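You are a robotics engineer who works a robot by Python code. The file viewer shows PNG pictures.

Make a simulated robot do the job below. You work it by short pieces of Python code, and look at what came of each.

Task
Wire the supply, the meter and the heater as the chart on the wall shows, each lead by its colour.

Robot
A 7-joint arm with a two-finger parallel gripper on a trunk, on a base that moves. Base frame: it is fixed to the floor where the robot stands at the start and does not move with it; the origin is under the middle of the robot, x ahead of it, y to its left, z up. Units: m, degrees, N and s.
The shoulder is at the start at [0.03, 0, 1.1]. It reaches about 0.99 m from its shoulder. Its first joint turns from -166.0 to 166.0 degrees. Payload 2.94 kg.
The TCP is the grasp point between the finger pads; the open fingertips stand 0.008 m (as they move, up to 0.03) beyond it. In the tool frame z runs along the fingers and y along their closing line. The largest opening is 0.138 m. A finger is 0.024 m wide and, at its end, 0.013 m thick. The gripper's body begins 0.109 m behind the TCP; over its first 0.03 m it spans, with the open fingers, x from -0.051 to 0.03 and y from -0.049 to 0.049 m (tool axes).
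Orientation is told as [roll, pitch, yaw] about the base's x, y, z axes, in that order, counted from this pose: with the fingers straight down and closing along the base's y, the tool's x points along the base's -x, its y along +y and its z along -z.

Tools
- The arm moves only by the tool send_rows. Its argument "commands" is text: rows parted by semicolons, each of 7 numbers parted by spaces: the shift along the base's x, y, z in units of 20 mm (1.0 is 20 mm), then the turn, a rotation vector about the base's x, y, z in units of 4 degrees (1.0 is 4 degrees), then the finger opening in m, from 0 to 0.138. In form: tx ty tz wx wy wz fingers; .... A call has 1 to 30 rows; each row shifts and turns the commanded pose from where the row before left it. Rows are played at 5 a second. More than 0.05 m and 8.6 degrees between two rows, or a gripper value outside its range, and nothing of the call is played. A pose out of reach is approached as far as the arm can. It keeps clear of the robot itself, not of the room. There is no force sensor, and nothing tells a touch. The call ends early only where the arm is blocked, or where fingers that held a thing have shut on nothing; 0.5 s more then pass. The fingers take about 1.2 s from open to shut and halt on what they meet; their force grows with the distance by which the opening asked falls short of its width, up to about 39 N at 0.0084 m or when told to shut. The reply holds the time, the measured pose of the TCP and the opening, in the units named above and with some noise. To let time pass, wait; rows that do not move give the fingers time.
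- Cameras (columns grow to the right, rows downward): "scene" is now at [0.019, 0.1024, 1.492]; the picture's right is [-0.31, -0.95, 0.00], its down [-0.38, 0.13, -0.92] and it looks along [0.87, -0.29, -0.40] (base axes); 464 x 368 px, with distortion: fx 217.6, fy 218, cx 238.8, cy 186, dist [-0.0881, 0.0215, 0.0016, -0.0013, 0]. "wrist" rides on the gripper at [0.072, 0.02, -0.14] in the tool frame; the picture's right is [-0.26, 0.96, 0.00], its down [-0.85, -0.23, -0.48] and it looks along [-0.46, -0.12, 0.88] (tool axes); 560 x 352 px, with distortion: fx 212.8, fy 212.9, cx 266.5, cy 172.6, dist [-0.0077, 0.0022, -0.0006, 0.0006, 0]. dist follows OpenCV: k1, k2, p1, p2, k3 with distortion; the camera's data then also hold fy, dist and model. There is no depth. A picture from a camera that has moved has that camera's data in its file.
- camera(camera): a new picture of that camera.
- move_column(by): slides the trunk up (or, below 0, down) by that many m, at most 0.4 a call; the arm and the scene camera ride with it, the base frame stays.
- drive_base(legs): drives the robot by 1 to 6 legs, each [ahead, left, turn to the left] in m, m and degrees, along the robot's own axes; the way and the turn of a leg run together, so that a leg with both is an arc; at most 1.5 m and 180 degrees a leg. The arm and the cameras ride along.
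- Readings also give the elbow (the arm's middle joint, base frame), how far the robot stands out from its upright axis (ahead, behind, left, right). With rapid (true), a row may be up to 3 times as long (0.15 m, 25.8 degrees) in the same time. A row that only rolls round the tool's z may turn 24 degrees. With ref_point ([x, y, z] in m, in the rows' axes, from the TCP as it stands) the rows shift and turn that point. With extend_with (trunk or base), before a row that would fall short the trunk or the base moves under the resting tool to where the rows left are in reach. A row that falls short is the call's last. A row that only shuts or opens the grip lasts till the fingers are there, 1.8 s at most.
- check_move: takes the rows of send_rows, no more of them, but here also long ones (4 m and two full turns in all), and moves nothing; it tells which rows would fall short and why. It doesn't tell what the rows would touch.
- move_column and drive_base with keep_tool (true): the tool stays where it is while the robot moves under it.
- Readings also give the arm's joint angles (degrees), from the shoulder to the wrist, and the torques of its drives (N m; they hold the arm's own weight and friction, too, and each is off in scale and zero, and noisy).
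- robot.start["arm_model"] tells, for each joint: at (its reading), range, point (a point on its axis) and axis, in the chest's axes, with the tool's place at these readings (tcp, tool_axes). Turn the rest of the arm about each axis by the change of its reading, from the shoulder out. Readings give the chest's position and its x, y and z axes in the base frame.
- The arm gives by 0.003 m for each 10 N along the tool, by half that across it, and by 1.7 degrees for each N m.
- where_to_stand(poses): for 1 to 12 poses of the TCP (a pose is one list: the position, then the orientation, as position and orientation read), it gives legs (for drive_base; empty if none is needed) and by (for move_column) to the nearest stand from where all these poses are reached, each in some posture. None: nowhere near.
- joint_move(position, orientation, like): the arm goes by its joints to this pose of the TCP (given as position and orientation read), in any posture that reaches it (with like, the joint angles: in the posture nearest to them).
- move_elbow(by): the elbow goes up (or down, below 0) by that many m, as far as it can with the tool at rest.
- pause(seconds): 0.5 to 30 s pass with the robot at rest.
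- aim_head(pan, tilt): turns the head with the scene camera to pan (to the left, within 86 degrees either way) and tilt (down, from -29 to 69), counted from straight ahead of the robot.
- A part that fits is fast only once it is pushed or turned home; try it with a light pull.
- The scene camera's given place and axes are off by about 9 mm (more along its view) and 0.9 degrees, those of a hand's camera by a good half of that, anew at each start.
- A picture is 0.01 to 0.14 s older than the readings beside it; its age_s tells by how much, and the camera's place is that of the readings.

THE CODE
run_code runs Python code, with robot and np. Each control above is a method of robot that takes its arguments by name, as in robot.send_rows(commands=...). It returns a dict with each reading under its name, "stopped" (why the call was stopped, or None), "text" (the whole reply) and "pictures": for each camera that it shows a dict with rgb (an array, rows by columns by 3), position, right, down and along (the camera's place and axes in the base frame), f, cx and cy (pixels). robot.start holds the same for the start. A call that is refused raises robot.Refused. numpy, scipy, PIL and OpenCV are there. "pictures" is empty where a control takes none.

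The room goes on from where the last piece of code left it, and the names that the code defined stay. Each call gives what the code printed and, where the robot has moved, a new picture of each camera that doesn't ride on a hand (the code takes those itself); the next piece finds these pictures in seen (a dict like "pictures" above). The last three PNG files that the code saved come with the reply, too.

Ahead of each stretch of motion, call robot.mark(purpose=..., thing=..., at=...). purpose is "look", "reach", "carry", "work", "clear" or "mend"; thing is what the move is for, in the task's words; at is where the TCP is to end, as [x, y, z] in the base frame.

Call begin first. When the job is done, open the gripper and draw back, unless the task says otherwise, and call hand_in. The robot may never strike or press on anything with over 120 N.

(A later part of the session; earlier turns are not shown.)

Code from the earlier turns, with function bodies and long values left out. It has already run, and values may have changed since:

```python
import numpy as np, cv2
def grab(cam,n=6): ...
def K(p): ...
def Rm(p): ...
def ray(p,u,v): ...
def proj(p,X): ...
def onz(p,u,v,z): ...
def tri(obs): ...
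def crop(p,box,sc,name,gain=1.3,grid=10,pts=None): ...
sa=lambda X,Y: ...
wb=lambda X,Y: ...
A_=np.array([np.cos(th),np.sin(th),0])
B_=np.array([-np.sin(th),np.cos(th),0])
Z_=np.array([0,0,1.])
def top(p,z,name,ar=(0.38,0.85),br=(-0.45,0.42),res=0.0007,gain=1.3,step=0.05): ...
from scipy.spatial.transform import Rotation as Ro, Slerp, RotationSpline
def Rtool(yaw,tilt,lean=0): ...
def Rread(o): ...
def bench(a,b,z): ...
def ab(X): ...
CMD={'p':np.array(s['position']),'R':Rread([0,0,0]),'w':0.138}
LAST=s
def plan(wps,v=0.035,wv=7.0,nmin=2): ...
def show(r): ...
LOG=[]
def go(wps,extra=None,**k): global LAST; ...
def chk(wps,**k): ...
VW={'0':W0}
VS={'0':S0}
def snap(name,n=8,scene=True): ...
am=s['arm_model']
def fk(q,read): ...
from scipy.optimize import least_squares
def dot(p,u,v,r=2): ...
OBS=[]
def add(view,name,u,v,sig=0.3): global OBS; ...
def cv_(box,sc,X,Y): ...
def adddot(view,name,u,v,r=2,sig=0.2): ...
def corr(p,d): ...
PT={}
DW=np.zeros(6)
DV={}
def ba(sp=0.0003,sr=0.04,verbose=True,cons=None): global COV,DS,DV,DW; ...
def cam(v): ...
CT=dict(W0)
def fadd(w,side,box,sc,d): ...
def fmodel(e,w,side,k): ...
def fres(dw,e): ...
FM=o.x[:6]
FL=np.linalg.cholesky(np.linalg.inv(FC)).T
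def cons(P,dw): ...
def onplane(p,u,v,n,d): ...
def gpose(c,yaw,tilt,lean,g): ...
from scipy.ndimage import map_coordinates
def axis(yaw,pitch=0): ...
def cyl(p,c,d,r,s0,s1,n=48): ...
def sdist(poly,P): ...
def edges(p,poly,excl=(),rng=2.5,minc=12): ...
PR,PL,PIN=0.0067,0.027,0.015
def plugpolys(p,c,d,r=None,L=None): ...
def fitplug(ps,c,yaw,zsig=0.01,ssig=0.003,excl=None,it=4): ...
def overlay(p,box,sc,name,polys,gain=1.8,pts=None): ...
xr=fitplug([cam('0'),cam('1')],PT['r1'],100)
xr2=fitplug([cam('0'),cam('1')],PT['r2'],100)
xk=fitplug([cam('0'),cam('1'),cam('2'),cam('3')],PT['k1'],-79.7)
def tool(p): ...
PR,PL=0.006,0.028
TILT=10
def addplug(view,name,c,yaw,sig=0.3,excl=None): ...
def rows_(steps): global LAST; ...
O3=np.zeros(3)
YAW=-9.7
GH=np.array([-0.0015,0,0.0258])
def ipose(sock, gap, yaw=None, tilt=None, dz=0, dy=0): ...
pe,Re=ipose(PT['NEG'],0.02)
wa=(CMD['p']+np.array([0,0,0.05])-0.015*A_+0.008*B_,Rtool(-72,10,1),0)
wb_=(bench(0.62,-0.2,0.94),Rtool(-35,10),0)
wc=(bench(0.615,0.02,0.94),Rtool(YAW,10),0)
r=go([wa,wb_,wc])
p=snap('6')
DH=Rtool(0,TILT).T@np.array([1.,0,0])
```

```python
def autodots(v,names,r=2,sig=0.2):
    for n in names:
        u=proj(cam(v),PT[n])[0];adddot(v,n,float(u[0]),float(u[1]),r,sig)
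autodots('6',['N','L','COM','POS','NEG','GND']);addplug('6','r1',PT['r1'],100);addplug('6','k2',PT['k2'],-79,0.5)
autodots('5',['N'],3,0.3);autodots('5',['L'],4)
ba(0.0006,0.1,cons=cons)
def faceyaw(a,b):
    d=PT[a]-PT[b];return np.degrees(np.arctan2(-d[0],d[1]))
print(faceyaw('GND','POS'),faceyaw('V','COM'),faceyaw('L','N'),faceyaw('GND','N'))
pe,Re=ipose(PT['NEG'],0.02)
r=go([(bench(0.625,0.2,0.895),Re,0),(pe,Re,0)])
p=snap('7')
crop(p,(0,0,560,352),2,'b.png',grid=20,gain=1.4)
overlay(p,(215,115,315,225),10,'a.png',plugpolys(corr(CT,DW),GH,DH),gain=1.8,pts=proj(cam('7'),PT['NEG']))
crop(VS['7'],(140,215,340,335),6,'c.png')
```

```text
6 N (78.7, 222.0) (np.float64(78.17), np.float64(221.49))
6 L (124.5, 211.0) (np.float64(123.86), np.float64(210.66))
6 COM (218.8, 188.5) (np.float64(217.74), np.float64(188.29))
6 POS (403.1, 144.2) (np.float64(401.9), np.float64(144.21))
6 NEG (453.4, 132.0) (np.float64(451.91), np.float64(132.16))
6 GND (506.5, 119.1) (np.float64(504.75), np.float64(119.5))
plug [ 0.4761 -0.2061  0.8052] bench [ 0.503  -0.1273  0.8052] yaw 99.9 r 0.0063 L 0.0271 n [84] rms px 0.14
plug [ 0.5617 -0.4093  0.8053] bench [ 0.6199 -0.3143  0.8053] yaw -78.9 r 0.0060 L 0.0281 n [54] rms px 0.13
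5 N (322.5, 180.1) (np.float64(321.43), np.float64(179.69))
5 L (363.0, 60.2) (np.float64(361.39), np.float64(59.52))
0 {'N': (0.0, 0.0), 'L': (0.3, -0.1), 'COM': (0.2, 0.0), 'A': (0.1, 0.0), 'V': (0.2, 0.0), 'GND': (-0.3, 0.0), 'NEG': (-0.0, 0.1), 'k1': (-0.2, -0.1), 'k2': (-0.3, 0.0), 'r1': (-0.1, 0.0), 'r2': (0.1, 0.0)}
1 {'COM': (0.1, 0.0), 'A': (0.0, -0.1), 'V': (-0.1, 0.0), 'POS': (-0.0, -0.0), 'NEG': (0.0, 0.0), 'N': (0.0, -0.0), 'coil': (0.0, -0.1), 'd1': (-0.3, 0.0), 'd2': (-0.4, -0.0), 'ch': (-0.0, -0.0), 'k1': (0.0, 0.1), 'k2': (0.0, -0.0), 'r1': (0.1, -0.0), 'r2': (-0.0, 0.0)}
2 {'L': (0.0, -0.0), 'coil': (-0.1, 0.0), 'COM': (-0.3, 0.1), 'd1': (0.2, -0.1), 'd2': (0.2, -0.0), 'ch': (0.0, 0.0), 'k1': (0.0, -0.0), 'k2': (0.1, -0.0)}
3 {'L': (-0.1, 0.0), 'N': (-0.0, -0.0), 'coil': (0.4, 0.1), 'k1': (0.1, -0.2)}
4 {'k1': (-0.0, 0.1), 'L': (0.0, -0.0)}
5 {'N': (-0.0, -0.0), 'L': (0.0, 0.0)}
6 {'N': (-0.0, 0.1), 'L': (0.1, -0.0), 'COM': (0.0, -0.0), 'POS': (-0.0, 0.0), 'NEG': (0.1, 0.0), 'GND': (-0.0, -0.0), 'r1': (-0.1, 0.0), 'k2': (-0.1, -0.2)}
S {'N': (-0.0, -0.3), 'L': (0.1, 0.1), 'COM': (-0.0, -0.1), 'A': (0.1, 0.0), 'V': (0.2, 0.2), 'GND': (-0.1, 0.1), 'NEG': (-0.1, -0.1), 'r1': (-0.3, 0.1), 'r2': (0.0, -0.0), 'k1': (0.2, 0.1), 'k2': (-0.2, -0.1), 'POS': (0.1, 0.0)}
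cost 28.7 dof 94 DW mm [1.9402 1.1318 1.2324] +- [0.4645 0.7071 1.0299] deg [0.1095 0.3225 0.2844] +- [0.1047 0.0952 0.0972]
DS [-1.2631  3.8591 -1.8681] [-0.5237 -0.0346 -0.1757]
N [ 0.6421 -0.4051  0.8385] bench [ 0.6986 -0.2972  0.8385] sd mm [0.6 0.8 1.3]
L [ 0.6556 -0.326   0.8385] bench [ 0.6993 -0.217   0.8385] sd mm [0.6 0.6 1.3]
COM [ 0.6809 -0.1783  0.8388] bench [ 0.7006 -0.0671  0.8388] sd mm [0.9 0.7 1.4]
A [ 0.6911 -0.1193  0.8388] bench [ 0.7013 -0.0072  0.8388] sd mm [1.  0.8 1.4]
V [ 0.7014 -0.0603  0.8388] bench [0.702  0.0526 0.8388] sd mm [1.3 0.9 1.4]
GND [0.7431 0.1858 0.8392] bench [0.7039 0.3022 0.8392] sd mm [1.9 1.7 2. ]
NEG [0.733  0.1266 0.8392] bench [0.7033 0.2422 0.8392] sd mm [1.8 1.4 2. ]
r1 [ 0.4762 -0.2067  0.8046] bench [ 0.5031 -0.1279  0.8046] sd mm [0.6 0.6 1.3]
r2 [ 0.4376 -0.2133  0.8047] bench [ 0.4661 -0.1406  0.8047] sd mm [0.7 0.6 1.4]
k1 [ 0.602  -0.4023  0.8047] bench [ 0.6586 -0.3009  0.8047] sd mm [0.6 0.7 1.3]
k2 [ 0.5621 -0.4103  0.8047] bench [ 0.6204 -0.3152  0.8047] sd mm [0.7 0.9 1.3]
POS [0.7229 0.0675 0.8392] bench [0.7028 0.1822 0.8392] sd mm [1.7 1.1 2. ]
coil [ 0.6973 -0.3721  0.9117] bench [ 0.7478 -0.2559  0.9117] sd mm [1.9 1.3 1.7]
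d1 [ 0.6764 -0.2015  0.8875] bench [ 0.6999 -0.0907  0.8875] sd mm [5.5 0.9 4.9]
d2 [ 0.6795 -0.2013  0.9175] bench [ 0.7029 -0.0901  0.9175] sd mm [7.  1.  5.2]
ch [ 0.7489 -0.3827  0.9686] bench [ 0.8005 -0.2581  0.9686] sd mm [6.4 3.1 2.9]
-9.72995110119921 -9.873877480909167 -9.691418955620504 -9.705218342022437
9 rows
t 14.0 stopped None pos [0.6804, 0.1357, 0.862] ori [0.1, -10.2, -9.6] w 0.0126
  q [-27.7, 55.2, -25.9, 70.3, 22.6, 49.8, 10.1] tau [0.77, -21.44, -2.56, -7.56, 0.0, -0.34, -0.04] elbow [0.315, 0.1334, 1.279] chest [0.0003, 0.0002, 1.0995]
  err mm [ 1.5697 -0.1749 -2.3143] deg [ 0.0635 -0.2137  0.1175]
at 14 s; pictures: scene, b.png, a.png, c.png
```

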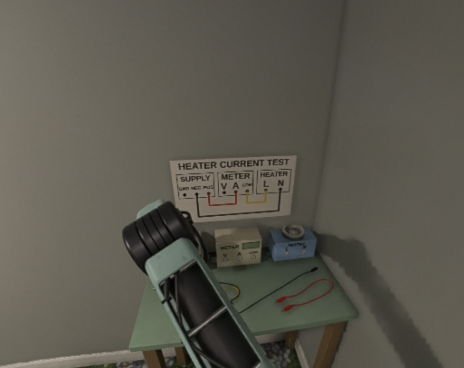

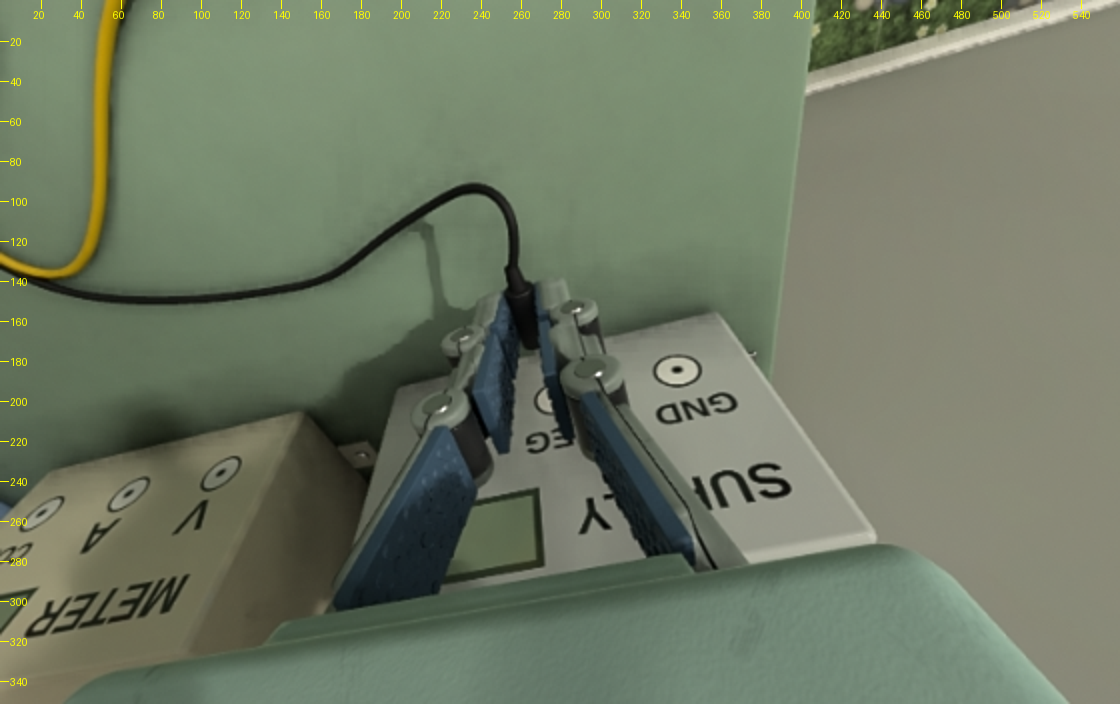

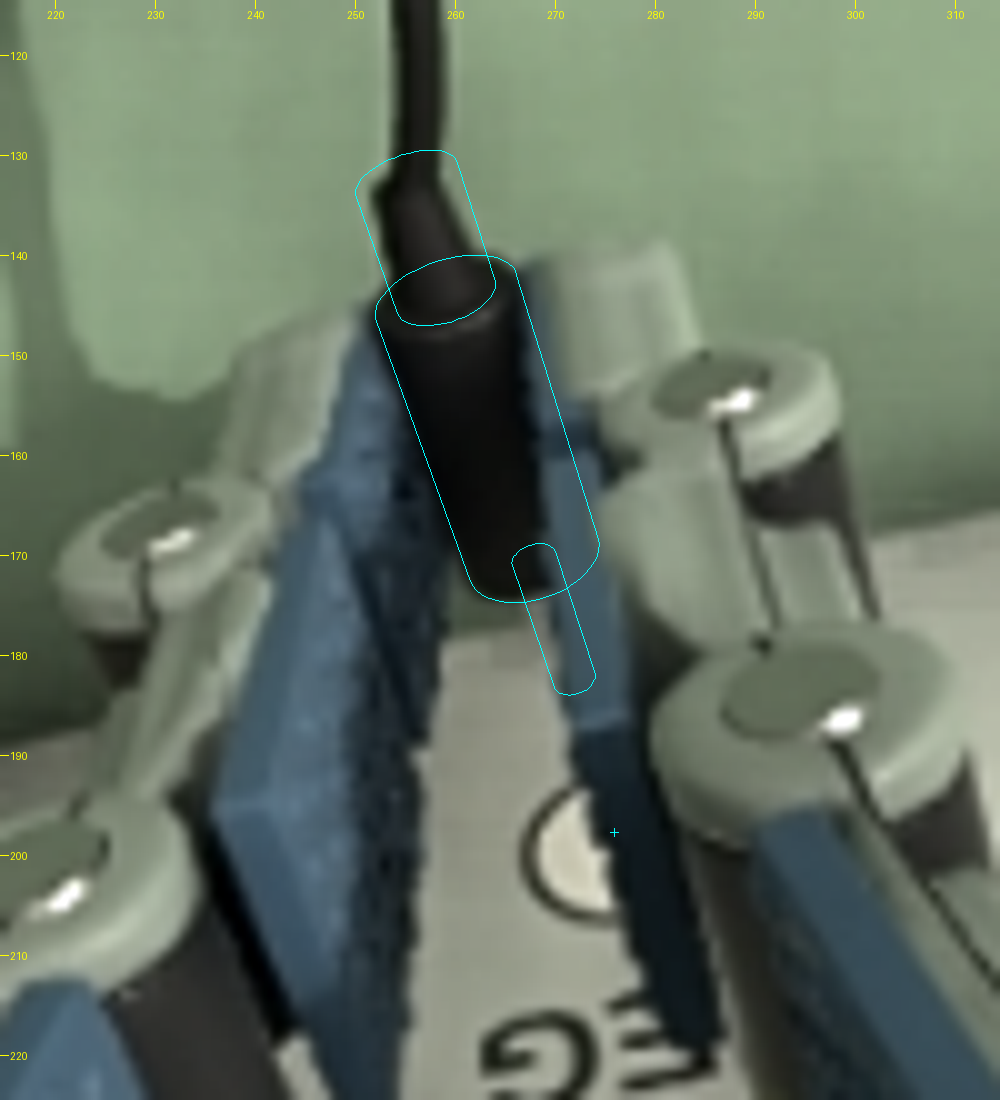

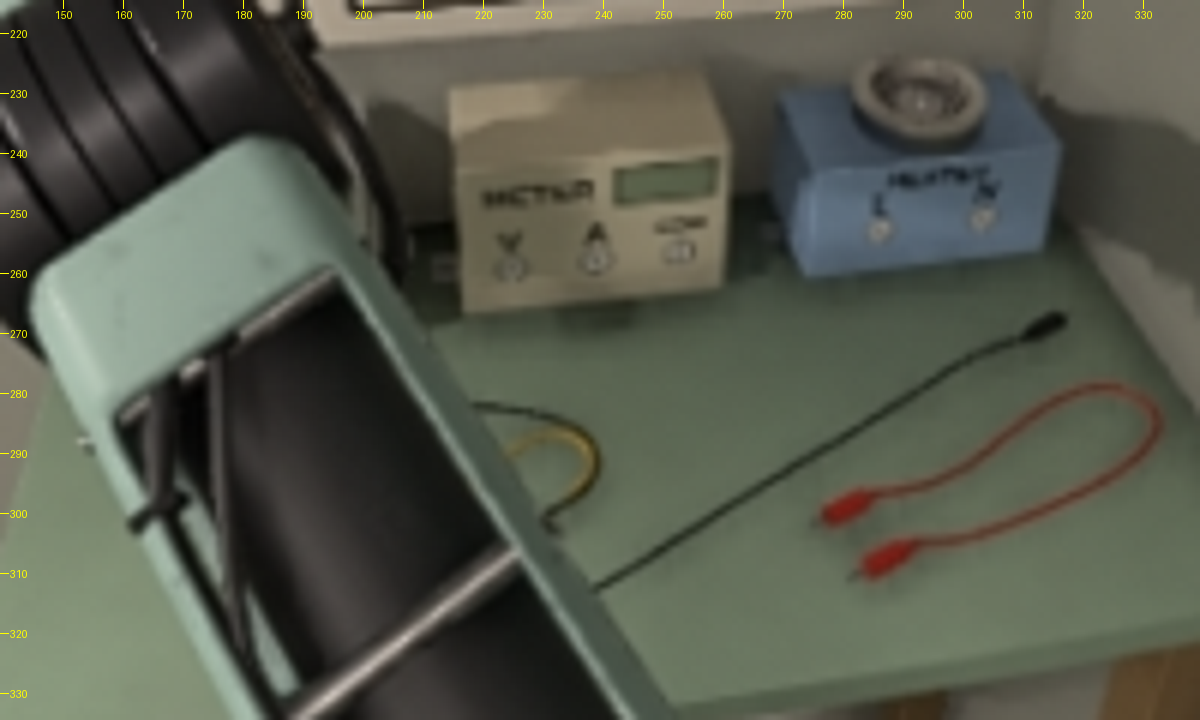

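```python
RR=0.0085
FN=axis(YAW);FB=np.cross(Z_,FN)
def ringfit(p,c,fixr=True):
    g=p['rgb'].mean(2);c=np.array(c);x=np.array([0,0,RR])
    for it in range(3):
        pts=[]
        for a in np.linspace(0,2*np.pi,60,endpoint=False):
            rr=np.linspace(x[2]-0.003,x[2]+0.003,41);q=np.c_[x[0]+rr*np.cos(a),x[1]+rr*np.sin(a)]
            uv=proj(p,c+q[:,:1]*FB+q[:,1:]*Z_)
            if uv.min()<1 or uv[:,0].max()>558: continue
            v=map_coordinates(g,[uv[:,1],uv[:,0]],order=3,mode='nearest');j=v.argmin()
            if j<6 or j>34: continue
            lo=min(v[:j].max(),v[j:].max())
            if lo-v[j]<15 or lo<55 or v[:j].max()<75: continue
            w=np.clip(v[j]+0.5*(lo-v[j])-v,0,None);pts.append((q*w[:,None]).sum(0)/w.sum())
        pts=np.array(pts)
        if len(pts)<8: return None
        oo=least_squares(lambda x:np.r_[(np.linalg.norm(pts-x[:2],axis=1)-x[2])/0.0002,(x[2]-RR)/(0.00001 if fixr else 0.01)],x,loss='cauchy' if it else 'soft_l1',x_scale=0.001);x=oo.x
    print('ring off mm',x*1e3,'n',len(pts),'rms mm %.2f'%(0.2*np.median(abs(oo.fun))))
    return c+x[0]*FB+x[1]*Z_
for v,n in (('7','GND'),('6','NEG'),('6','POS'),('4','L'),('5','N'),('2','L')):
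    X=ringfit(cam(v),PT[n],False);u=proj(cam(v),X)[0];print(v,n,u,dot(VW[v],*u,3))
```

```text
ring off mm [ 0.8597  1.4214 10.3377] n 60 rms mm 0.03
7 GND [338.0192 184.6558] (np.float64(338.13), np.float64(184.37))
ring off mm [-0.5616  0.2753 10.5396] n 60 rms mm 0.12
6 NEG [451.647 132.389] (np.float64(451.91), np.float64(132.16))
ring off mm [-0.1267  0.1088 10.502 ] n 56 rms mm 0.11
6 POS [401.8231 144.2819] (np.float64(401.91), np.float64(144.22))
ring off mm [ 0.1603  0.6776 10.4767] n 60 rms mm 0.08
4 L [358.0638  62.4448] (np.float64(357.43), np.float64(62.47))
Traceback (most recent call last):
  File "code19", line 23, in <module>
    X=ringfit(cam(v),PT[n],False);u=proj(cam(v),X)[0];print(v,n,u,dot(VW[v],*u,3))
                                                                  ~~~^^^^^^^^^^^^
  File "code8", line 5, in dot
    x0,y0=int(round(u)),int(round(v))
              ~~~~~^^^
ValueError: cannot convert float NaN to integer
at 14 s; pictures: none, as the robot has not moved
```

```python
RR=0.0104
def addring(v,n,sig=0.3):
    X=ringfit(cam(v),PT[n]+0.0004*FN)
    if X is not None: u=proj(cam(v),X-0.0004*FN)[0];add(v,n,*u,sig);print(v,n,u)
autodots('7',['GND'],3,0.15);
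adddot('7','V',109.5,236,2,0.2);adddot('7','A',63.5,246.5,2,0.2);adddot('7','COM',20.5,256,2,0.3)
def cons(P,dw):
    r=list(FL@(dw-FM))
    S_=['GND','NEG','POS','V','A','COM','L','N']
    for a in S_[1:]: r.append((P[a][2]-P['GND'][2])/0.0002)
    d=P['GND']-P['N'];d/=np.linalg.norm(d);n=np.cross(d,Z_)
    for a in S_[1:-1]: r.append((P[a]-P['N'])@n/0.0002)
    for a,b,L in (('GND','NEG',.06),('NEG','POS',.06),('V','A',.06),('A','COM',.06),('L','N',.08)): r.append(((P[a]-P[b])@d-L)/0.0001)
    for a in ('r1','r2','k2'): r.append((P[a][2]-P['k1'][2])/0.0003)
    return np.array(r)
ba(0.0006,0.1,cons=cons,verbose=False)
addring('7','NEG');ba(0.0006,0.1,cons=cons)
print({k:np.r_[v[:3]*1e3,np.degrees(v[3:])].round(2) for k,v in DV.items()})
def ttool(v): return tool(corr(VW[v],DV.get(v,np.zeros(6))))
for k in VW:
    if 'cmd' in VW[k]:
        t,R=ttool(k);print(k,'true-cmd',(t-VW[k]['cmd']['p'])*1e3,np.degrees(Ro.from_matrix(R@VW[k]['cmd']['R'].T).as_rotvec()))
t,R=ttool('5');print('plug in tool at grasp',R.T@(PT['k1']-t),'up',R.T@Z_)
t,R=ttool('7');tip=t+R@(GH+DH*(PL/2+PIN));e=PT['NEG']-tip;print('hole - tip: ahead,left,up mm',e@FN*1e3,e@FB*1e3,e[2]*1e3)
overlay(VW['7'],(240,120,290,195),14,'a.png',plugpolys(corr(CT,DW),GH,DH),gain=2.2)
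overlay(VW['6'],(240,120,290,195),14,'b.png',plugpolys(corr(CT,DW),GH,DH),gain=1.8)
crop(VW['1'],(290,55,340,110),18,'c.png',pts=np.r_[proj(cam('1'),[PT['r2']+axis(100)*s_ for s_ in (0.014,0.024,0.028,0.030)]),proj(cam('1'),[PT['r1']+axis(100)*s_ for s_ in (0.014,0.024,0.028,0.030)])])
```

```text
7 GND (336.6, 183.9) (np.float64(338.13), np.float64(184.37))
7 V (109.5, 236) (np.float64(109.95), np.float64(236.01))
7 A (63.5, 246.5) (np.float64(63.83), np.float64(246.3))
7 COM (20.5, 256) (np.float64(20.34), np.float64(256.08))
cost 32.2 dof 109 DW mm [2.0059 1.0682 1.1494] +- [0.4018 0.695  1.0006] deg [0.1037 0.3038 0.2958] +- [0.1017 0.0702 0.0729]
DS [-1.2742  3.3759 -2.5248] [-0.5304 -0.0519 -0.1701]
ring off mm [-0.1209 -0.0062 10.3997] n 23 rms mm 0.05
7 NEG [277.2934 198.1313]
0 {'N': (0.1, 0.0), 'L': (0.3, -0.1), 'COM': (0.2, 0.0), 'A': (0.1, 0.0), 'V': (0.3, 0.0), 'GND': (-0.3, 0.0), 'NEG': (-0.0, 0.1), 'k1': (-0.2, -0.1), 'k2': (-0.3, 0.0), 'r1': (-0.1, 0.0), 'r2': (0.1, 0.0)}
1 {'COM': (0.0, 0.0), 'A': (0.0, -0.1), 'V': (0.0, -0.0), 'POS': (0.0, -0.0), 'NEG': (-0.0, 0.0), 'N': (0.1, 0.0), 'coil': (0.0, -0.1), 'd1': (-0.4, 0.0), 'd2': (-0.4, -0.0), 'ch': (-0.0, -0.0), 'k1': (0.0, 0.1), 'k2': (-0.0, -0.0), 'r1': (0.1, -0.0), 'r2': (-0.0, 0.0)}
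2 {'L': (0.0, 0.0), 'coil': (-0.1, -0.0), 'COM': (-0.3, 0.2), 'd1': (0.2, -0.1), 'd2': (0.2, -0.0), 'ch': (0.0, 0.0), 'k1': (0.0, -0.0), 'k2': (0.1, -0.1)}
3 {'L': (-0.1, 0.0), 'N': (-0.1, -0.1), 'coil': (0.5, 0.2), 'k1': (0.1, -0.2)}
4 {'k1': (-0.0, 0.1), 'L': (0.0, -0.0)}
5 {'N': (-0.0, -0.0), 'L': (0.0, 0.0)}
6 {'N': (-0.0, 0.1), 'L': (0.0, -0.0), 'COM': (0.0, -0.0), 'POS': (0.1, -0.0), 'NEG': (0.1, -0.0), 'GND': (-0.1, 0.0), 'r1': (-0.1, 0.1), 'k2': (-0.0, -0.2)}
7 {'GND': (-0.0, -0.0), 'V': (-0.0, -0.0), 'A': (0.0, 0.0), 'COM': (-0.0, 0.0), 'NEG': (0.1, -0.0)}
S {'N': (-0.0, -0.3), 'L': (0.2, 0.1), 'COM': (0.0, -0.1), 'A': (0.1, 0.1), 'V': (0.2, 0.2), 'GND': (-0.1, 0.1), 'NEG': (-0.1, -0.1), 'r1': (-0.3, 0.1), 'r2': (-0.0, -0.1), 'k1': (0.2, 0.1), 'k2': (-0.2, -0.1), 'POS': (0.0, 0.0)}
cost 32.4 dof 111 DW mm [2.0092 1.0673 1.1455] +- [0.4018 0.695  1.0006] deg [0.1024 0.3017 0.2934] +- [0.1016 0.07   0.0727]
DS [-1.2736  3.4085 -2.4751] [-0.5297 -0.0516 -0.173 ]
N [ 0.642  -0.4047  0.8389] bench [ 0.6984 -0.2968  0.8389] sd mm [0.6 0.6 1.2]
L [ 0.6555 -0.3258  0.8389] bench [ 0.6992 -0.2168  0.8389] sd mm [0.5 0.6 1.2]
COM [ 0.681  -0.1782  0.8389] bench [ 0.7007 -0.067   0.8389] sd mm [0.6 0.6 1.2]
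A [ 0.6912 -0.1191  0.8389] bench [ 0.7013 -0.007   0.8389] sd mm [0.6 0.6 1.2]
V [ 0.7014 -0.06    0.8389] bench [0.702  0.0529 0.8389] sd mm [0.6 0.6 1.2]
GND [0.7438 0.1864 0.8389] bench [0.7045 0.3029 0.8389] sd mm [0.9 0.7 1.2]
NEG [0.7336 0.1272 0.8389] bench [0.7038 0.2428 0.8389] sd mm [0.8 0.7 1.2]
r1 [ 0.4762 -0.2065  0.8048] bench [ 0.5031 -0.1278  0.8048] sd mm [0.5 0.5 1.2]
r2 [ 0.4377 -0.2132  0.8048] bench [ 0.4661 -0.1405  0.8048] sd mm [0.6 0.5 1.3]
k1 [ 0.602  -0.4022  0.8049] bench [ 0.6586 -0.3008  0.8049] sd mm [0.6 0.6 1.2]
k2 [ 0.5621 -0.4102  0.8049] bench [ 0.6204 -0.315   0.8049] sd mm [0.7 0.8 1.2]
POS [0.7235 0.068  0.8389] bench [0.7033 0.1828 0.8389] sd mm [0.8 0.7 1.2]
coil [ 0.697  -0.3719  0.912 ] bench [ 0.7475 -0.2556  0.912 ] sd mm [1.8 1.2 1.7]
d1 [ 0.6768 -0.2014  0.8874] bench [ 0.7003 -0.0906  0.8874] sd mm [5.5 0.9 4.8]
d2 [ 0.6801 -0.2012  0.9172] bench [ 0.7035 -0.0898  0.9172] sd mm [6.9 1.  5.1]
ch [ 0.7484 -0.3824  0.9689] bench [ 0.7999 -0.2578  0.9689] sd mm [6.3 3.1 2.8]
{'0': array([ 0.24,  0.2 , -0.06, -0.07,  0.03, -0.  ]), '1': array([ 0.12, -0.5 ,  0.23,  0.15,  0.01, -0.01]), '2': array([-0.31,  0.02,  0.3 , -0.02, -0.07,  0.01]), '3': array([-0.38,  0.01,  0.09,  0.01, -0.02, -0.01]), '4': array([ 0.32,  0.1 , -0.25, -0.01,  0.02,  0.01]), '5': array([ 0.42,  0.26, -0.  , -0.01,  0.02,  0.03]), '6': array([ 0.43,  0.17, -0.6 , -0.01,  0.05, -0.05]), '7': array([-0.46, -0.25,  0.2 ,  0.02, -0.06, -0.  ])}
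1 true-cmd [ 0.0938 -0.4553 -0.2504] [0.0285 0.0073 0.0992]
2 true-cmd [-0.6     0.2888  0.4136] [0.0628 0.0992 0.0009]
3 true-cmd [ 0.2977 -0.4023 -0.8134] [ 0.1401  0.0519 -0.013 ]
4 true-cmd [0.3935 1.0565 0.776 ] [ 0.0707 -0.2395 -0.0751]
5 true-cmd [ 0.0743 -0.1654  0.9939] [ 0.0143 -0.1213  0.0181]
6 true-cmd [-0.3678 -0.4854 -0.828 ] [ 0.0952 -0.1502  0.1865]
7 true-cmd [-0.4926  0.2875 -0.8365] [ 0.156  -0.1317  0.1457]
plug in tool at grasp [-0.0012  0.0003  0.0265] up [-0.1737  0.0371 -0.9841]
hole - tip: ahead,left,up mm 21.003777777927276 0.29752622782063826 0.4890626179856472
at 14 s; pictures: a.png, b.png, c.png
```

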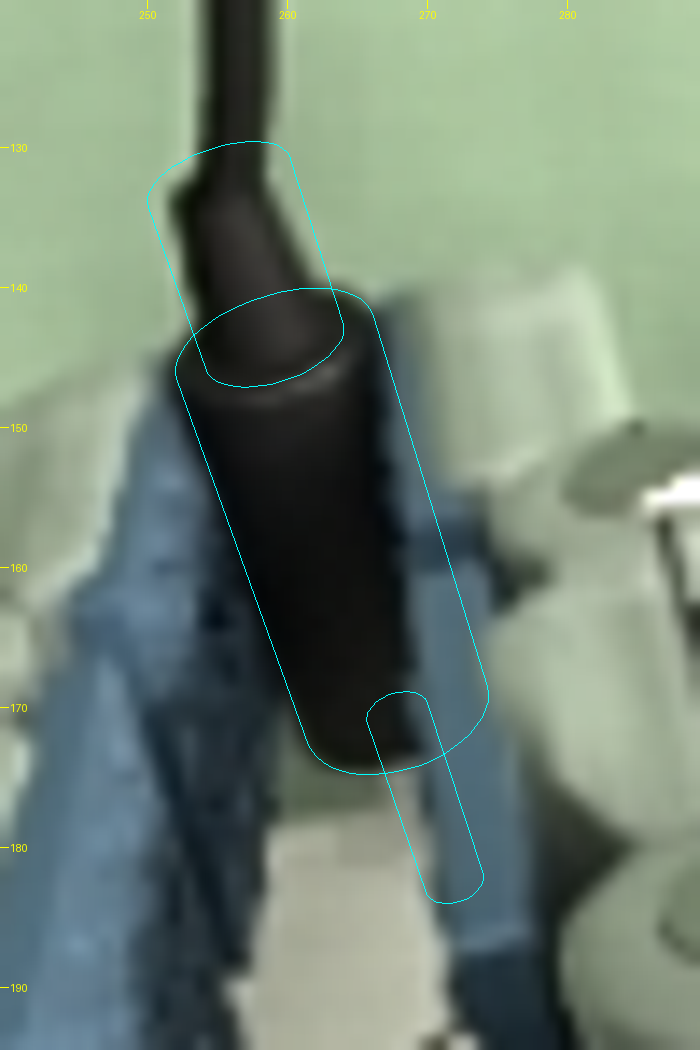

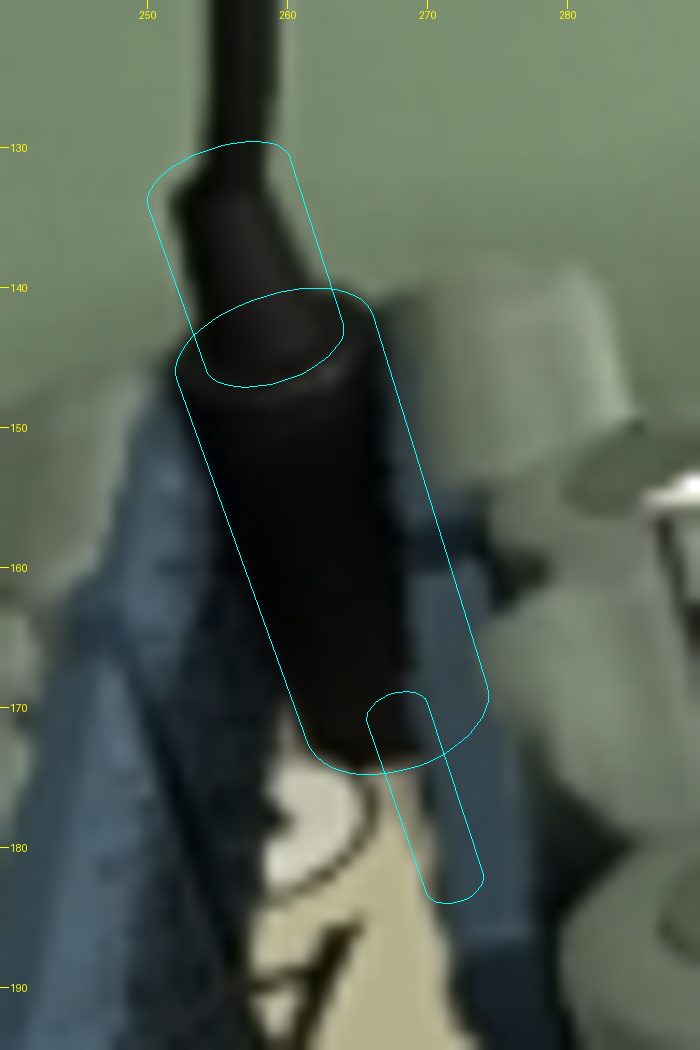

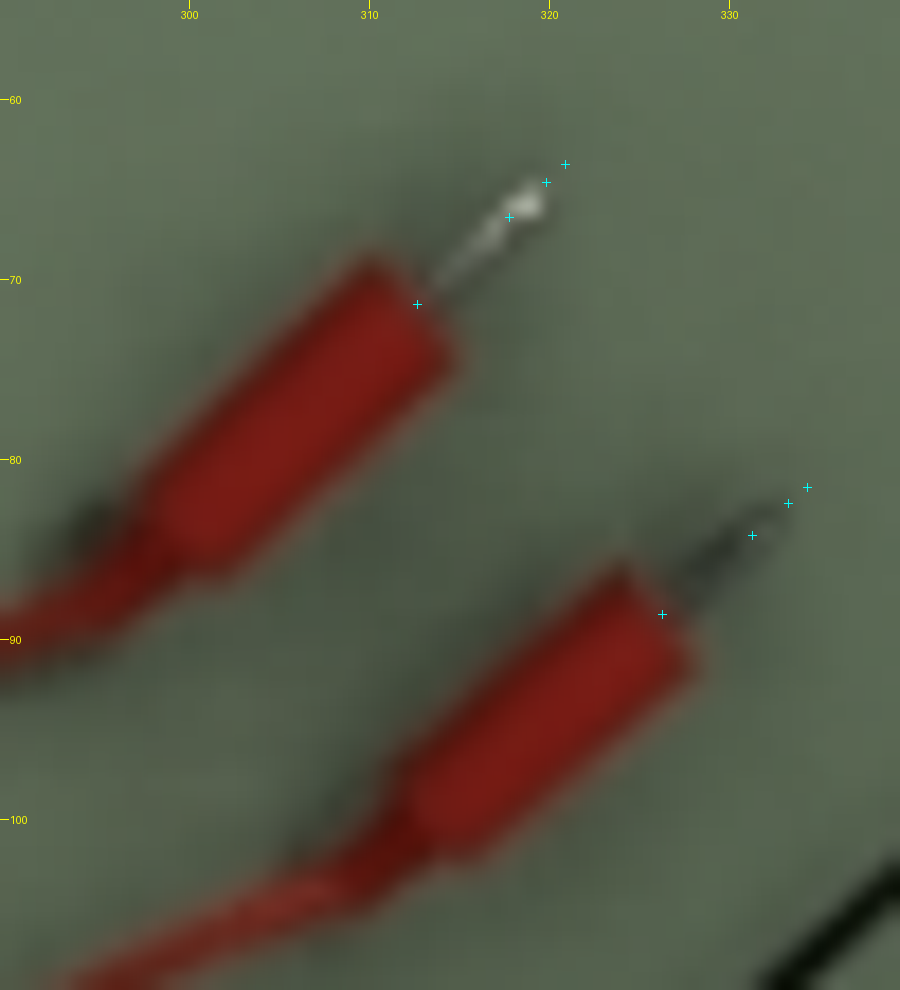

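```python
PIN=0.014;GH=np.array([-0.0012,0,0.0264])
def offs(v,sock):
    t,R=ttool(v);tip=t+R@(GH+DH*(PL/2+PIN));e=PT[sock]-tip
    d=t-VW[v]['cmd']['p']
    print(v,'hole - tip: ahead %.1f left %.1f up %.1f mm'%(e@FN*1e3,e@FB*1e3,e[2]*1e3),'| true-cmd: %.1f %.1f %.1f'%(d@FN*1e3,d@FB*1e3,d[2]*1e3),np.degrees(Ro.from_matrix(R@VW[v]['cmd']['R'].T).as_rotvec()).round(2));return e
def locate(v,sp=0.0006,sr=0.1):
    os_=[o for o in OBS if o[0]==v and o[1] in PT]
    f=lambda d:np.r_[d[:3]/sp,d[3:]/np.radians(sr),((proj(corr(VW[v],DW+d),[PT[o[1]] for o in os_])-np.array([o[2:4] for o in os_]))/np.array([o[4] for o in os_])[:,None]).ravel()]
    oo=least_squares(f,np.zeros(6),x_scale=0.001);DV[v]=oo.x;print('locate cost %.1f'%(2*oo.cost))
def inhand(v,sock=None,name='a.png',gain=1.8):
    overlay(VW[v],(215,115,315,215),10,name,plugpolys(corr(CT,DW),GH,DH),gain=gain,pts=proj(cam(v),PT[sock]) if sock else None)
e=offs('7','NEG');lat=e-FN*(e@FN)
r=go([(CMD['p']+lat+FN*0.012,CMD['R'],0),(CMD['p']+e+FN*0.003,CMD['R'],0)],v=0.007)
p=snap('8',scene=False)
autodots('8',['GND'],3,0.15);autodots('8',['V','A']);locate('8');offs('8','NEG');inhand('8','NEG')
crop(p,(0,0,560,352),2,'b.png',grid=20,gain=1.4)
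```

```text
7 hole - tip: ahead 22.2 left 0.3 up 1.1 mm | true-cmd: -0.5 0.2 -0.8 [ 0.16 -0.13  0.15]
6 rows
t 15.3 stopped None pos [0.7024, 0.1313, 0.8675] ori [0.1, -9.8, -9.6] w 0.0126
  q [-25.1, 58.9, -25.5, 62.0, 22.4, 54.4, 10.6] tau [1.98, -22.42, -3.75, -9.31, -0.37, -1.54, 0.03] elbow [0.3297, 0.1251, 1.2591] chest [-0.0001, 0.0002, 1.0996]
  err mm [-1.3143 -0.6244  2.0514] deg [0.1306 0.1807 0.1172]
8 GND (335.5, 163.3) (np.float64(336.45), np.float64(163.72))
8 V (93.7, 220.8) (np.float64(95.75), np.float64(220.95))
8 A (45.4, 232.3) (np.float64(47.37), np.float64(232.64))
locate cost 7.2
8 hole - tip: ahead -1.7 left 0.7 up -0.8 mm | true-cmd: -1.6 -0.4 0.2 [0.12 0.21 0.04]
at 15 s; pictures: scene, a.png, b.png
```

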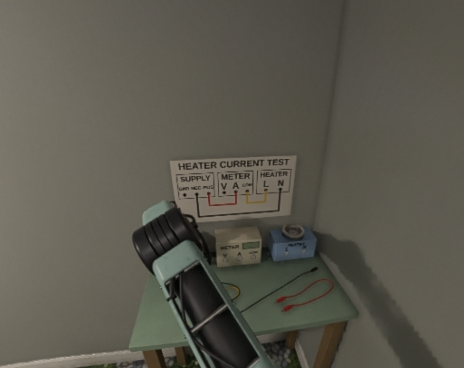

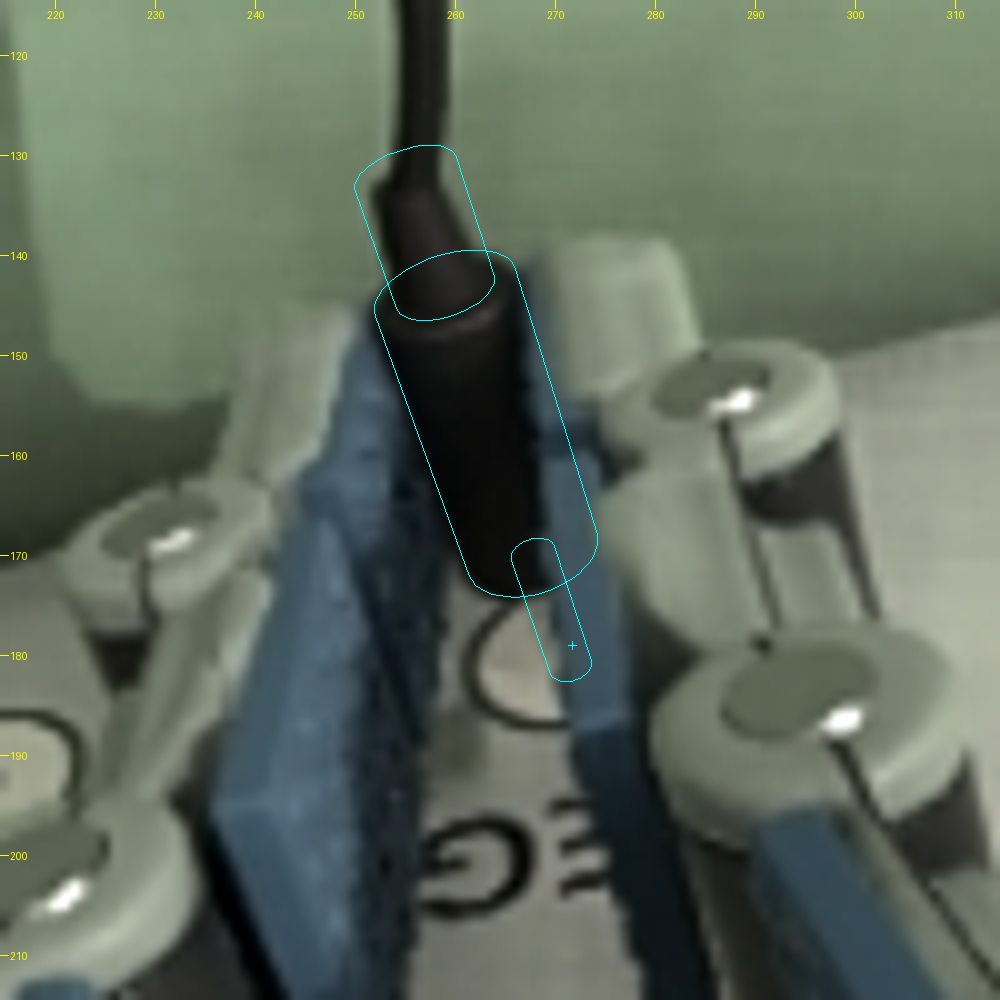

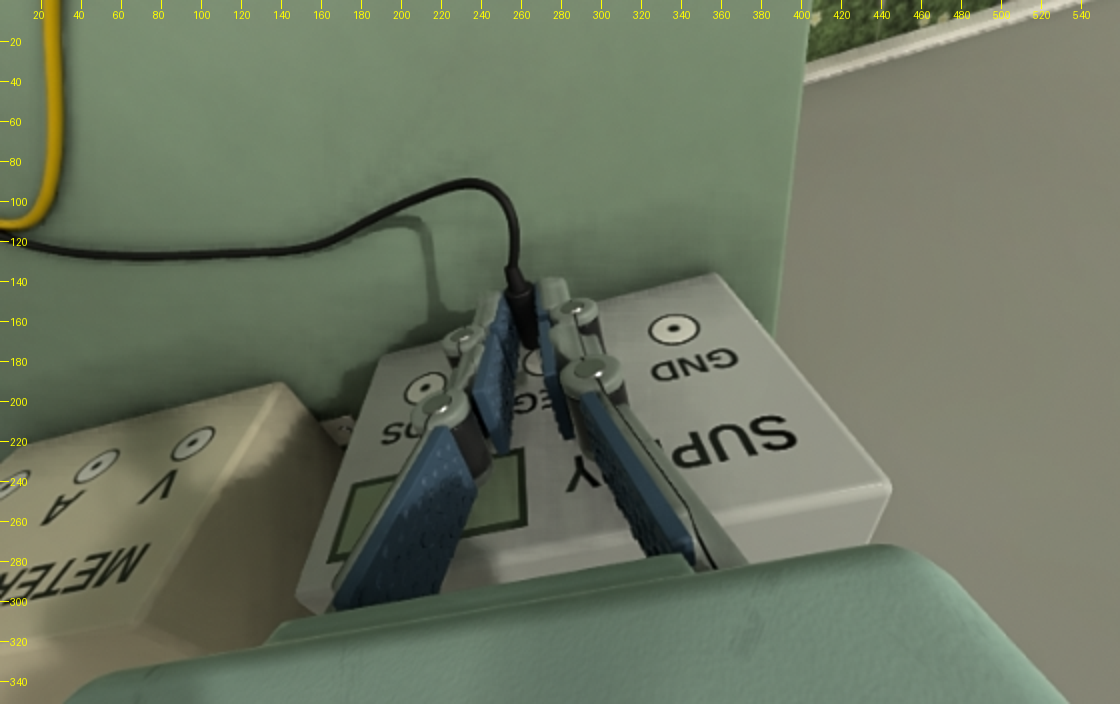

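```python
def chain(read):
    q=read['joint angles'];R=np.eye(3);t=np.zeros(3);pts=[];axs=[]
    for i in range(7):
        a=np.array(am['axis'][i]);a=a/np.linalg.norm(a);Ri=Ro.from_rotvec(np.radians(q[i]-am['at'][i])*a).as_matrix();pt=np.array(am['point'][i])
        pts.append(R@pt+t);axs.append(R@a);t=t+R@(pt-Ri@pt);R=R@Ri
    return np.array(pts),np.array(axs),R@np.array(am['tcp'])+t,R@np.array(am['tool_axes']).T
def Jp(pts,axs,X,n=7): return np.array([np.cross(axs[i],X-pts[i]) if i<n else O3 for i in range(7)])
def greg(read):
    pts,axs,t,R=chain(read)
    return np.c_[np.array([Jp(pts,axs,pts[3],3)[:,2],Jp(pts,axs,pts[5],5)[:,2],Jp(pts,axs,t)[:,2]]).T,np.eye(7)]
TS=np.array([.5,.7,.4,.4,.12,.12,.05])
def gfit(reads):
    global GP
    GP=np.linalg.lstsq(np.vstack([greg(r)/TS[:,None] for r in reads]),np.concatenate([np.array(r['joint torques'])/TS for r in reads]),rcond=None)[0]
def force(read):
    pts,axs,t,R=chain(read);res=np.array(read['joint torques'])-greg(read)@GP
    J=Jp(pts,axs,t+R@(GH+DH*0.02));F=np.linalg.lstsq(J/TS[:,None],res/TS,rcond=None)[0]
    print('hand pushes: ahead %.1f left %.1f up %.1f N'%(F@FN,F@FB,F[2]),'res',(res-J@F).round(2));return F
FREE=[VW[k]['read'] for k in '0123467'];gfit(FREE)
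for k in '012345678': force(VW[k]['read'])
robot.mark(purpose='work',thing='press the black plug home in NEG',at=list(map(float,ipose(PT['NEG'],-PIN)[0])))
r=go([(CMD['p']+FN*0.004+FB*0.0003-Z_*0.0003,CMD['R'],0)],v=0.003)
p=snap('9',scene=False);force(r)
autodots('9',['GND'],3,0.15);locate('9');autodots('9',['V','A']);locate('9');offs('9','NEG');inhand('9','NEG')
```

```text
hand pushes: ahead -0.3 left -0.1 up 0.7 N res [-0.07  0.09 -0.09 -0.03  0.01  0.    0.  ]
hand pushes: ahead -0.0 left -0.1 up 0.1 N res [ 0.38  0.69  0.17 -0.32 -0.01  0.03 -0.03]
hand pushes: ahead -0.2 left 0.2 up 0.4 N res [-0.57 -0.27 -0.2   0.39  0.   -0.05  0.01]
hand pushes: ahead -0.3 left 0.6 up 1.1 N res [-0.25  0.01 -0.07  0.11 -0.03 -0.01 -0.03]
hand pushes: ahead 0.7 left -0.8 up -2.5 N res [-0.2   0.34 -0.   -0.22 -0.02 -0.01  0.08]
hand pushes: ahead 1.7 left -0.2 up -2.7 N res [-0.22 -0.22 -0.23  0.35  0.05 -0.03  0.02]
hand pushes: ahead -0.5 left 0.0 up 0.8 N res [ 0.33 -0.29  0.11  0.15  0.02 -0.01 -0.03]
hand pushes: ahead -0.1 left -0.0 up 0.5 N res [ 0.34 -0.35  0.04  0.2   0.06 -0.01 -0.01]
hand pushes: ahead 4.4 left -0.6 up 0.1 N res [ 0.09  0.14  0.09 -0.15  0.01  0.01  0.05]
3 rows
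t 16.2 stopped None pos [0.7078, 0.1321, 0.8638] ori [0.2, -9.8, -9.6] w 0.0126
  q [-24.7, 59.8, -25.4, 60.4, 22.4, 55.0, 10.7] tau [2.2, -23.32, -4.19, -9.53, -0.57, -1.41, 0.03] elbow [0.335, 0.1221, 1.2557] chest [0.0002, 0.0003, 1.0995]
  err mm [ 0.0924  0.5538 -1.3486] deg [0.2278 0.1641 0.1344]
hand pushes: ahead 3.8 left -1.3 up 1.6 N res [-0.04  0.27  0.08 -0.22 -0.02  0.01  0.04]
9 GND (336.1, 160.4) (np.float64(335.73), np.float64(161.75))
locate cost 3.0
9 V (90.2, 220.4) (np.float64(90.28), np.float64(220.35))
9 A (41.3, 232.1) (np.float64(41.35), np.float64(232.05))
locate cost 3.1
9 hole - tip: ahead -5.8 left -0.3 up 1.2 mm | true-cmd: -1.5 0.2 -1.5 [0.21 0.33 0.14]
at 16 s; pictures: scene, a.png
```

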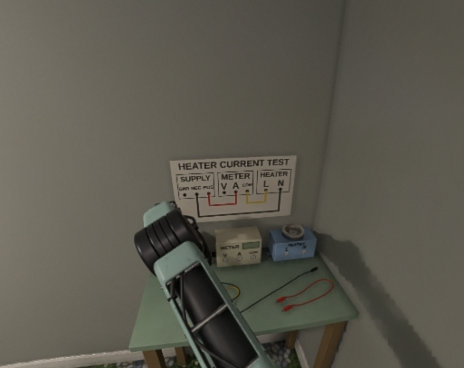

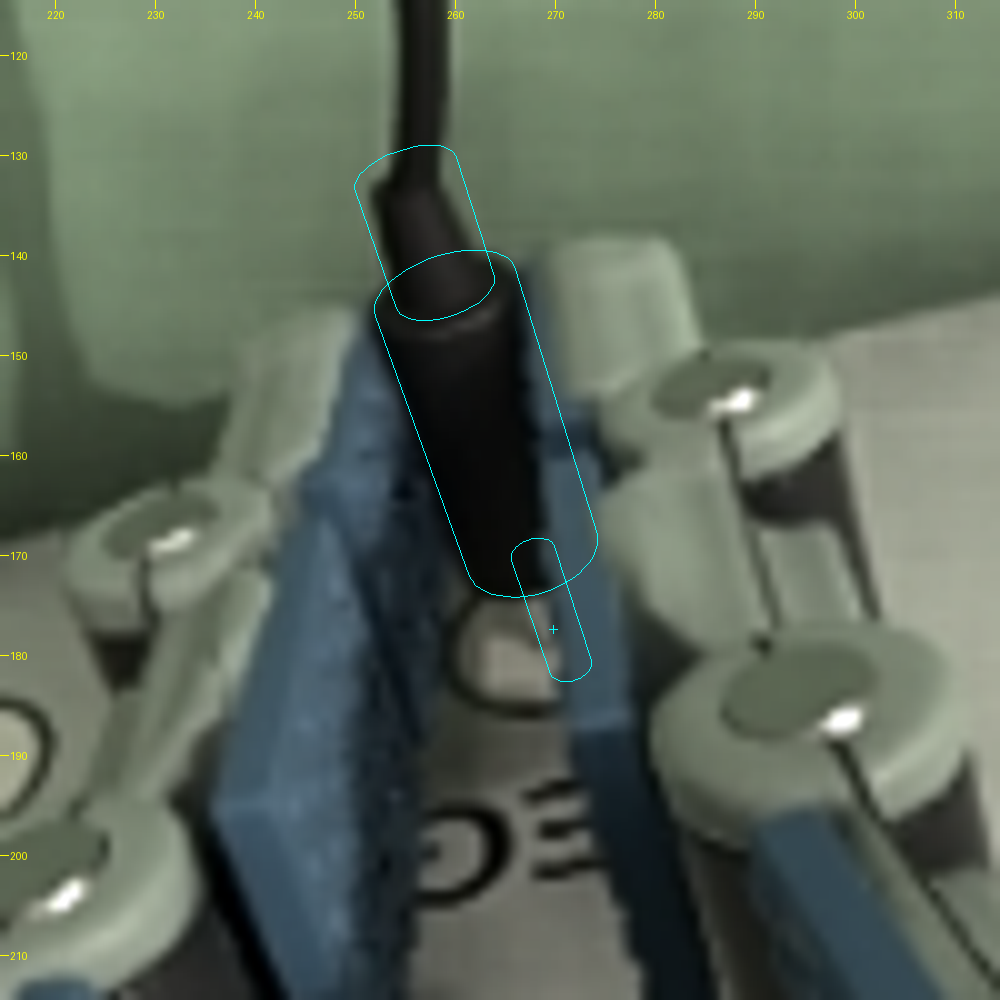

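```python
r=go([(CMD['p']+FN*0.0115,CMD['R'],0)],v=0.004)
def look(v,sock,near,far,name='a.png'):
    p=snap(v,scene=False);force(LAST)
    autodots(v,near,3,0.15);locate(v)
    if far: autodots(v,far);locate(v)
    e=offs(v,sock);inhand(v,sock,name);return e
look('10','NEG',['GND'],['V','A'])
```

```text
5 rows
t 17.6 stopped None pos [0.7153, 0.1302, 0.8649] ori [0.3, -9.3, -9.6] w 0.0126
  q [-23.5, 61.5, -25.2, 56.7, 22.4, 57.1, 11.0] tau [3.99, -24.3, -5.38, -10.83, -0.77, -2.92, -0.04] elbow [0.3405, 0.121, 1.2436] chest [-0.0001, 0.0004, 1.0995]
  err mm [-3.7432  0.5915 -0.2486] deg [0.4089 0.6405 0.1503]
hand pushes: ahead 9.3 left -1.3 up 0.5 N res [ 0.37  0.09 -0.06 -0.09  0.05  0.02 -0.03]
10 GND (333.7, 154.1) (np.float64(335.22), np.float64(154.46))
locate cost 3.6
10 V (84.1, 215.4) (np.float64(84.39), np.float64(215.43))
10 A (34.3, 227.4) (np.float64(34.68), np.float64(227.48))
locate cost 3.8
10 hole - tip: ahead -13.7 left -0.3 up 1.2 mm | true-cmd: -5.0 0.2 -1.3 [0.26 0.65 0.13]
at 18 s; pictures: scene, a.png
```

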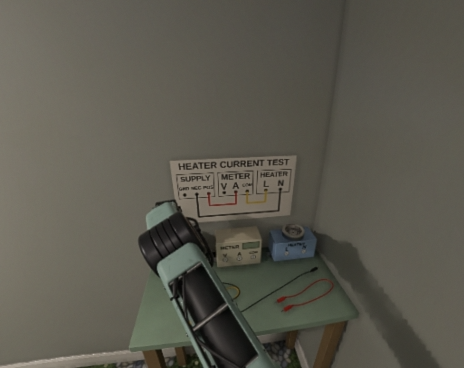

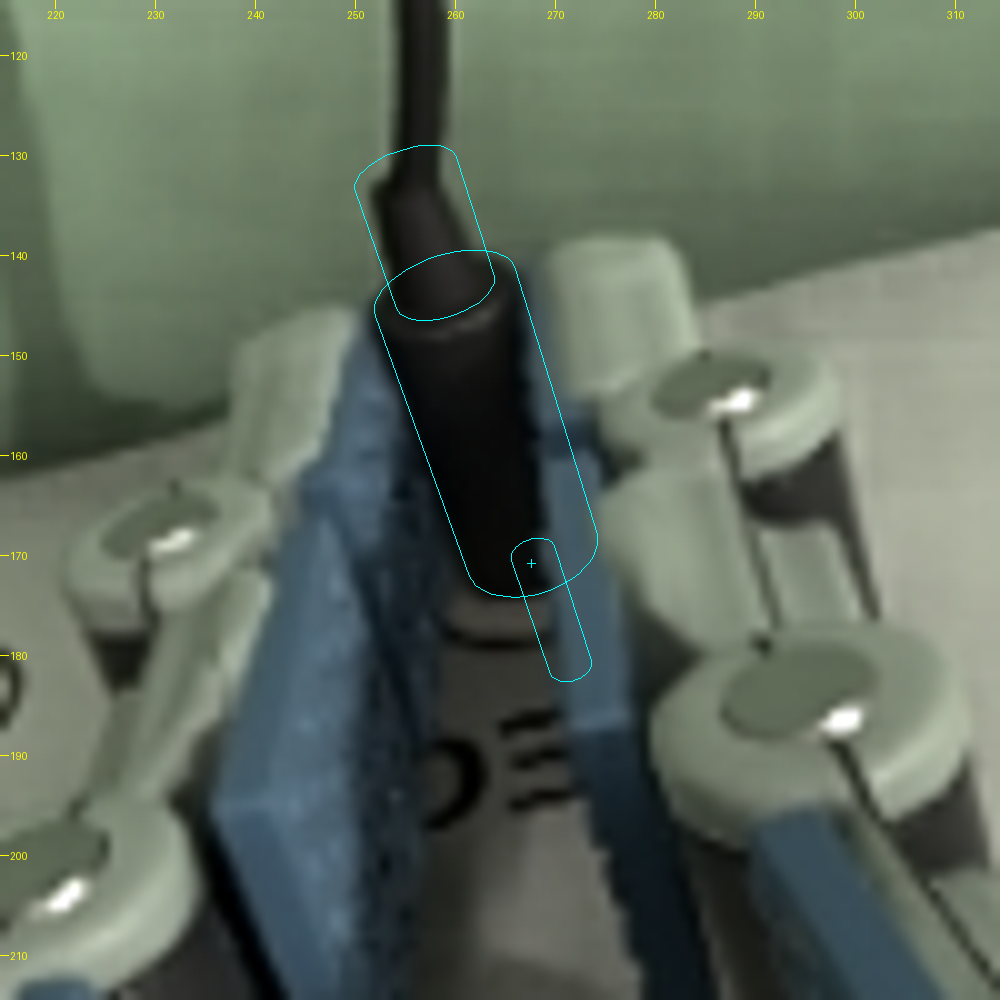

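```python
r=go([(CMD['p']+FN*0.004,CMD['R'],0)],v=0.004)
look('11','NEG',['GND'],['V','A'])
```

```text
3 rows
t 18.5 stopped None pos [0.7165, 0.1297, 0.8639] ori [0.2, -9.1, -9.7] w 0.0126
  q [-23.2, 62.3, -25.2, 55.1, 22.4, 58.2, 11.4] tau [3.29, -25.16, -6.23, -12.88, -0.76, -4.36, -0.03] elbow [0.342, 0.1193, 1.2387] chest [-0.0006, 0.0002, 1.0997]
  err mm [-6.486   0.7654 -1.2486] deg [0.3461 0.8539 0.0332]
hand pushes: ahead 14.1 left 0.0 up 0.6 N res [-0.58  0.66 -0.52 -0.25 -0.    0.02  0.  ]
11 GND (334.3, 152.9) (np.float64(334.98), np.float64(152.94))
locate cost 0.7
11 V (83.6, 214.7) (np.float64(83.67), np.float64(214.54))
11 A (33.9, 226.9) (np.float64(33.87), np.float64(226.69))
locate cost 0.9
11 hole - tip: ahead -15.1 left -0.4 up 1.2 mm | true-cmd: -7.4 0.4 -1.1 [0.29 1.01 0.03]
at 19 s; pictures: scene, a.png
```

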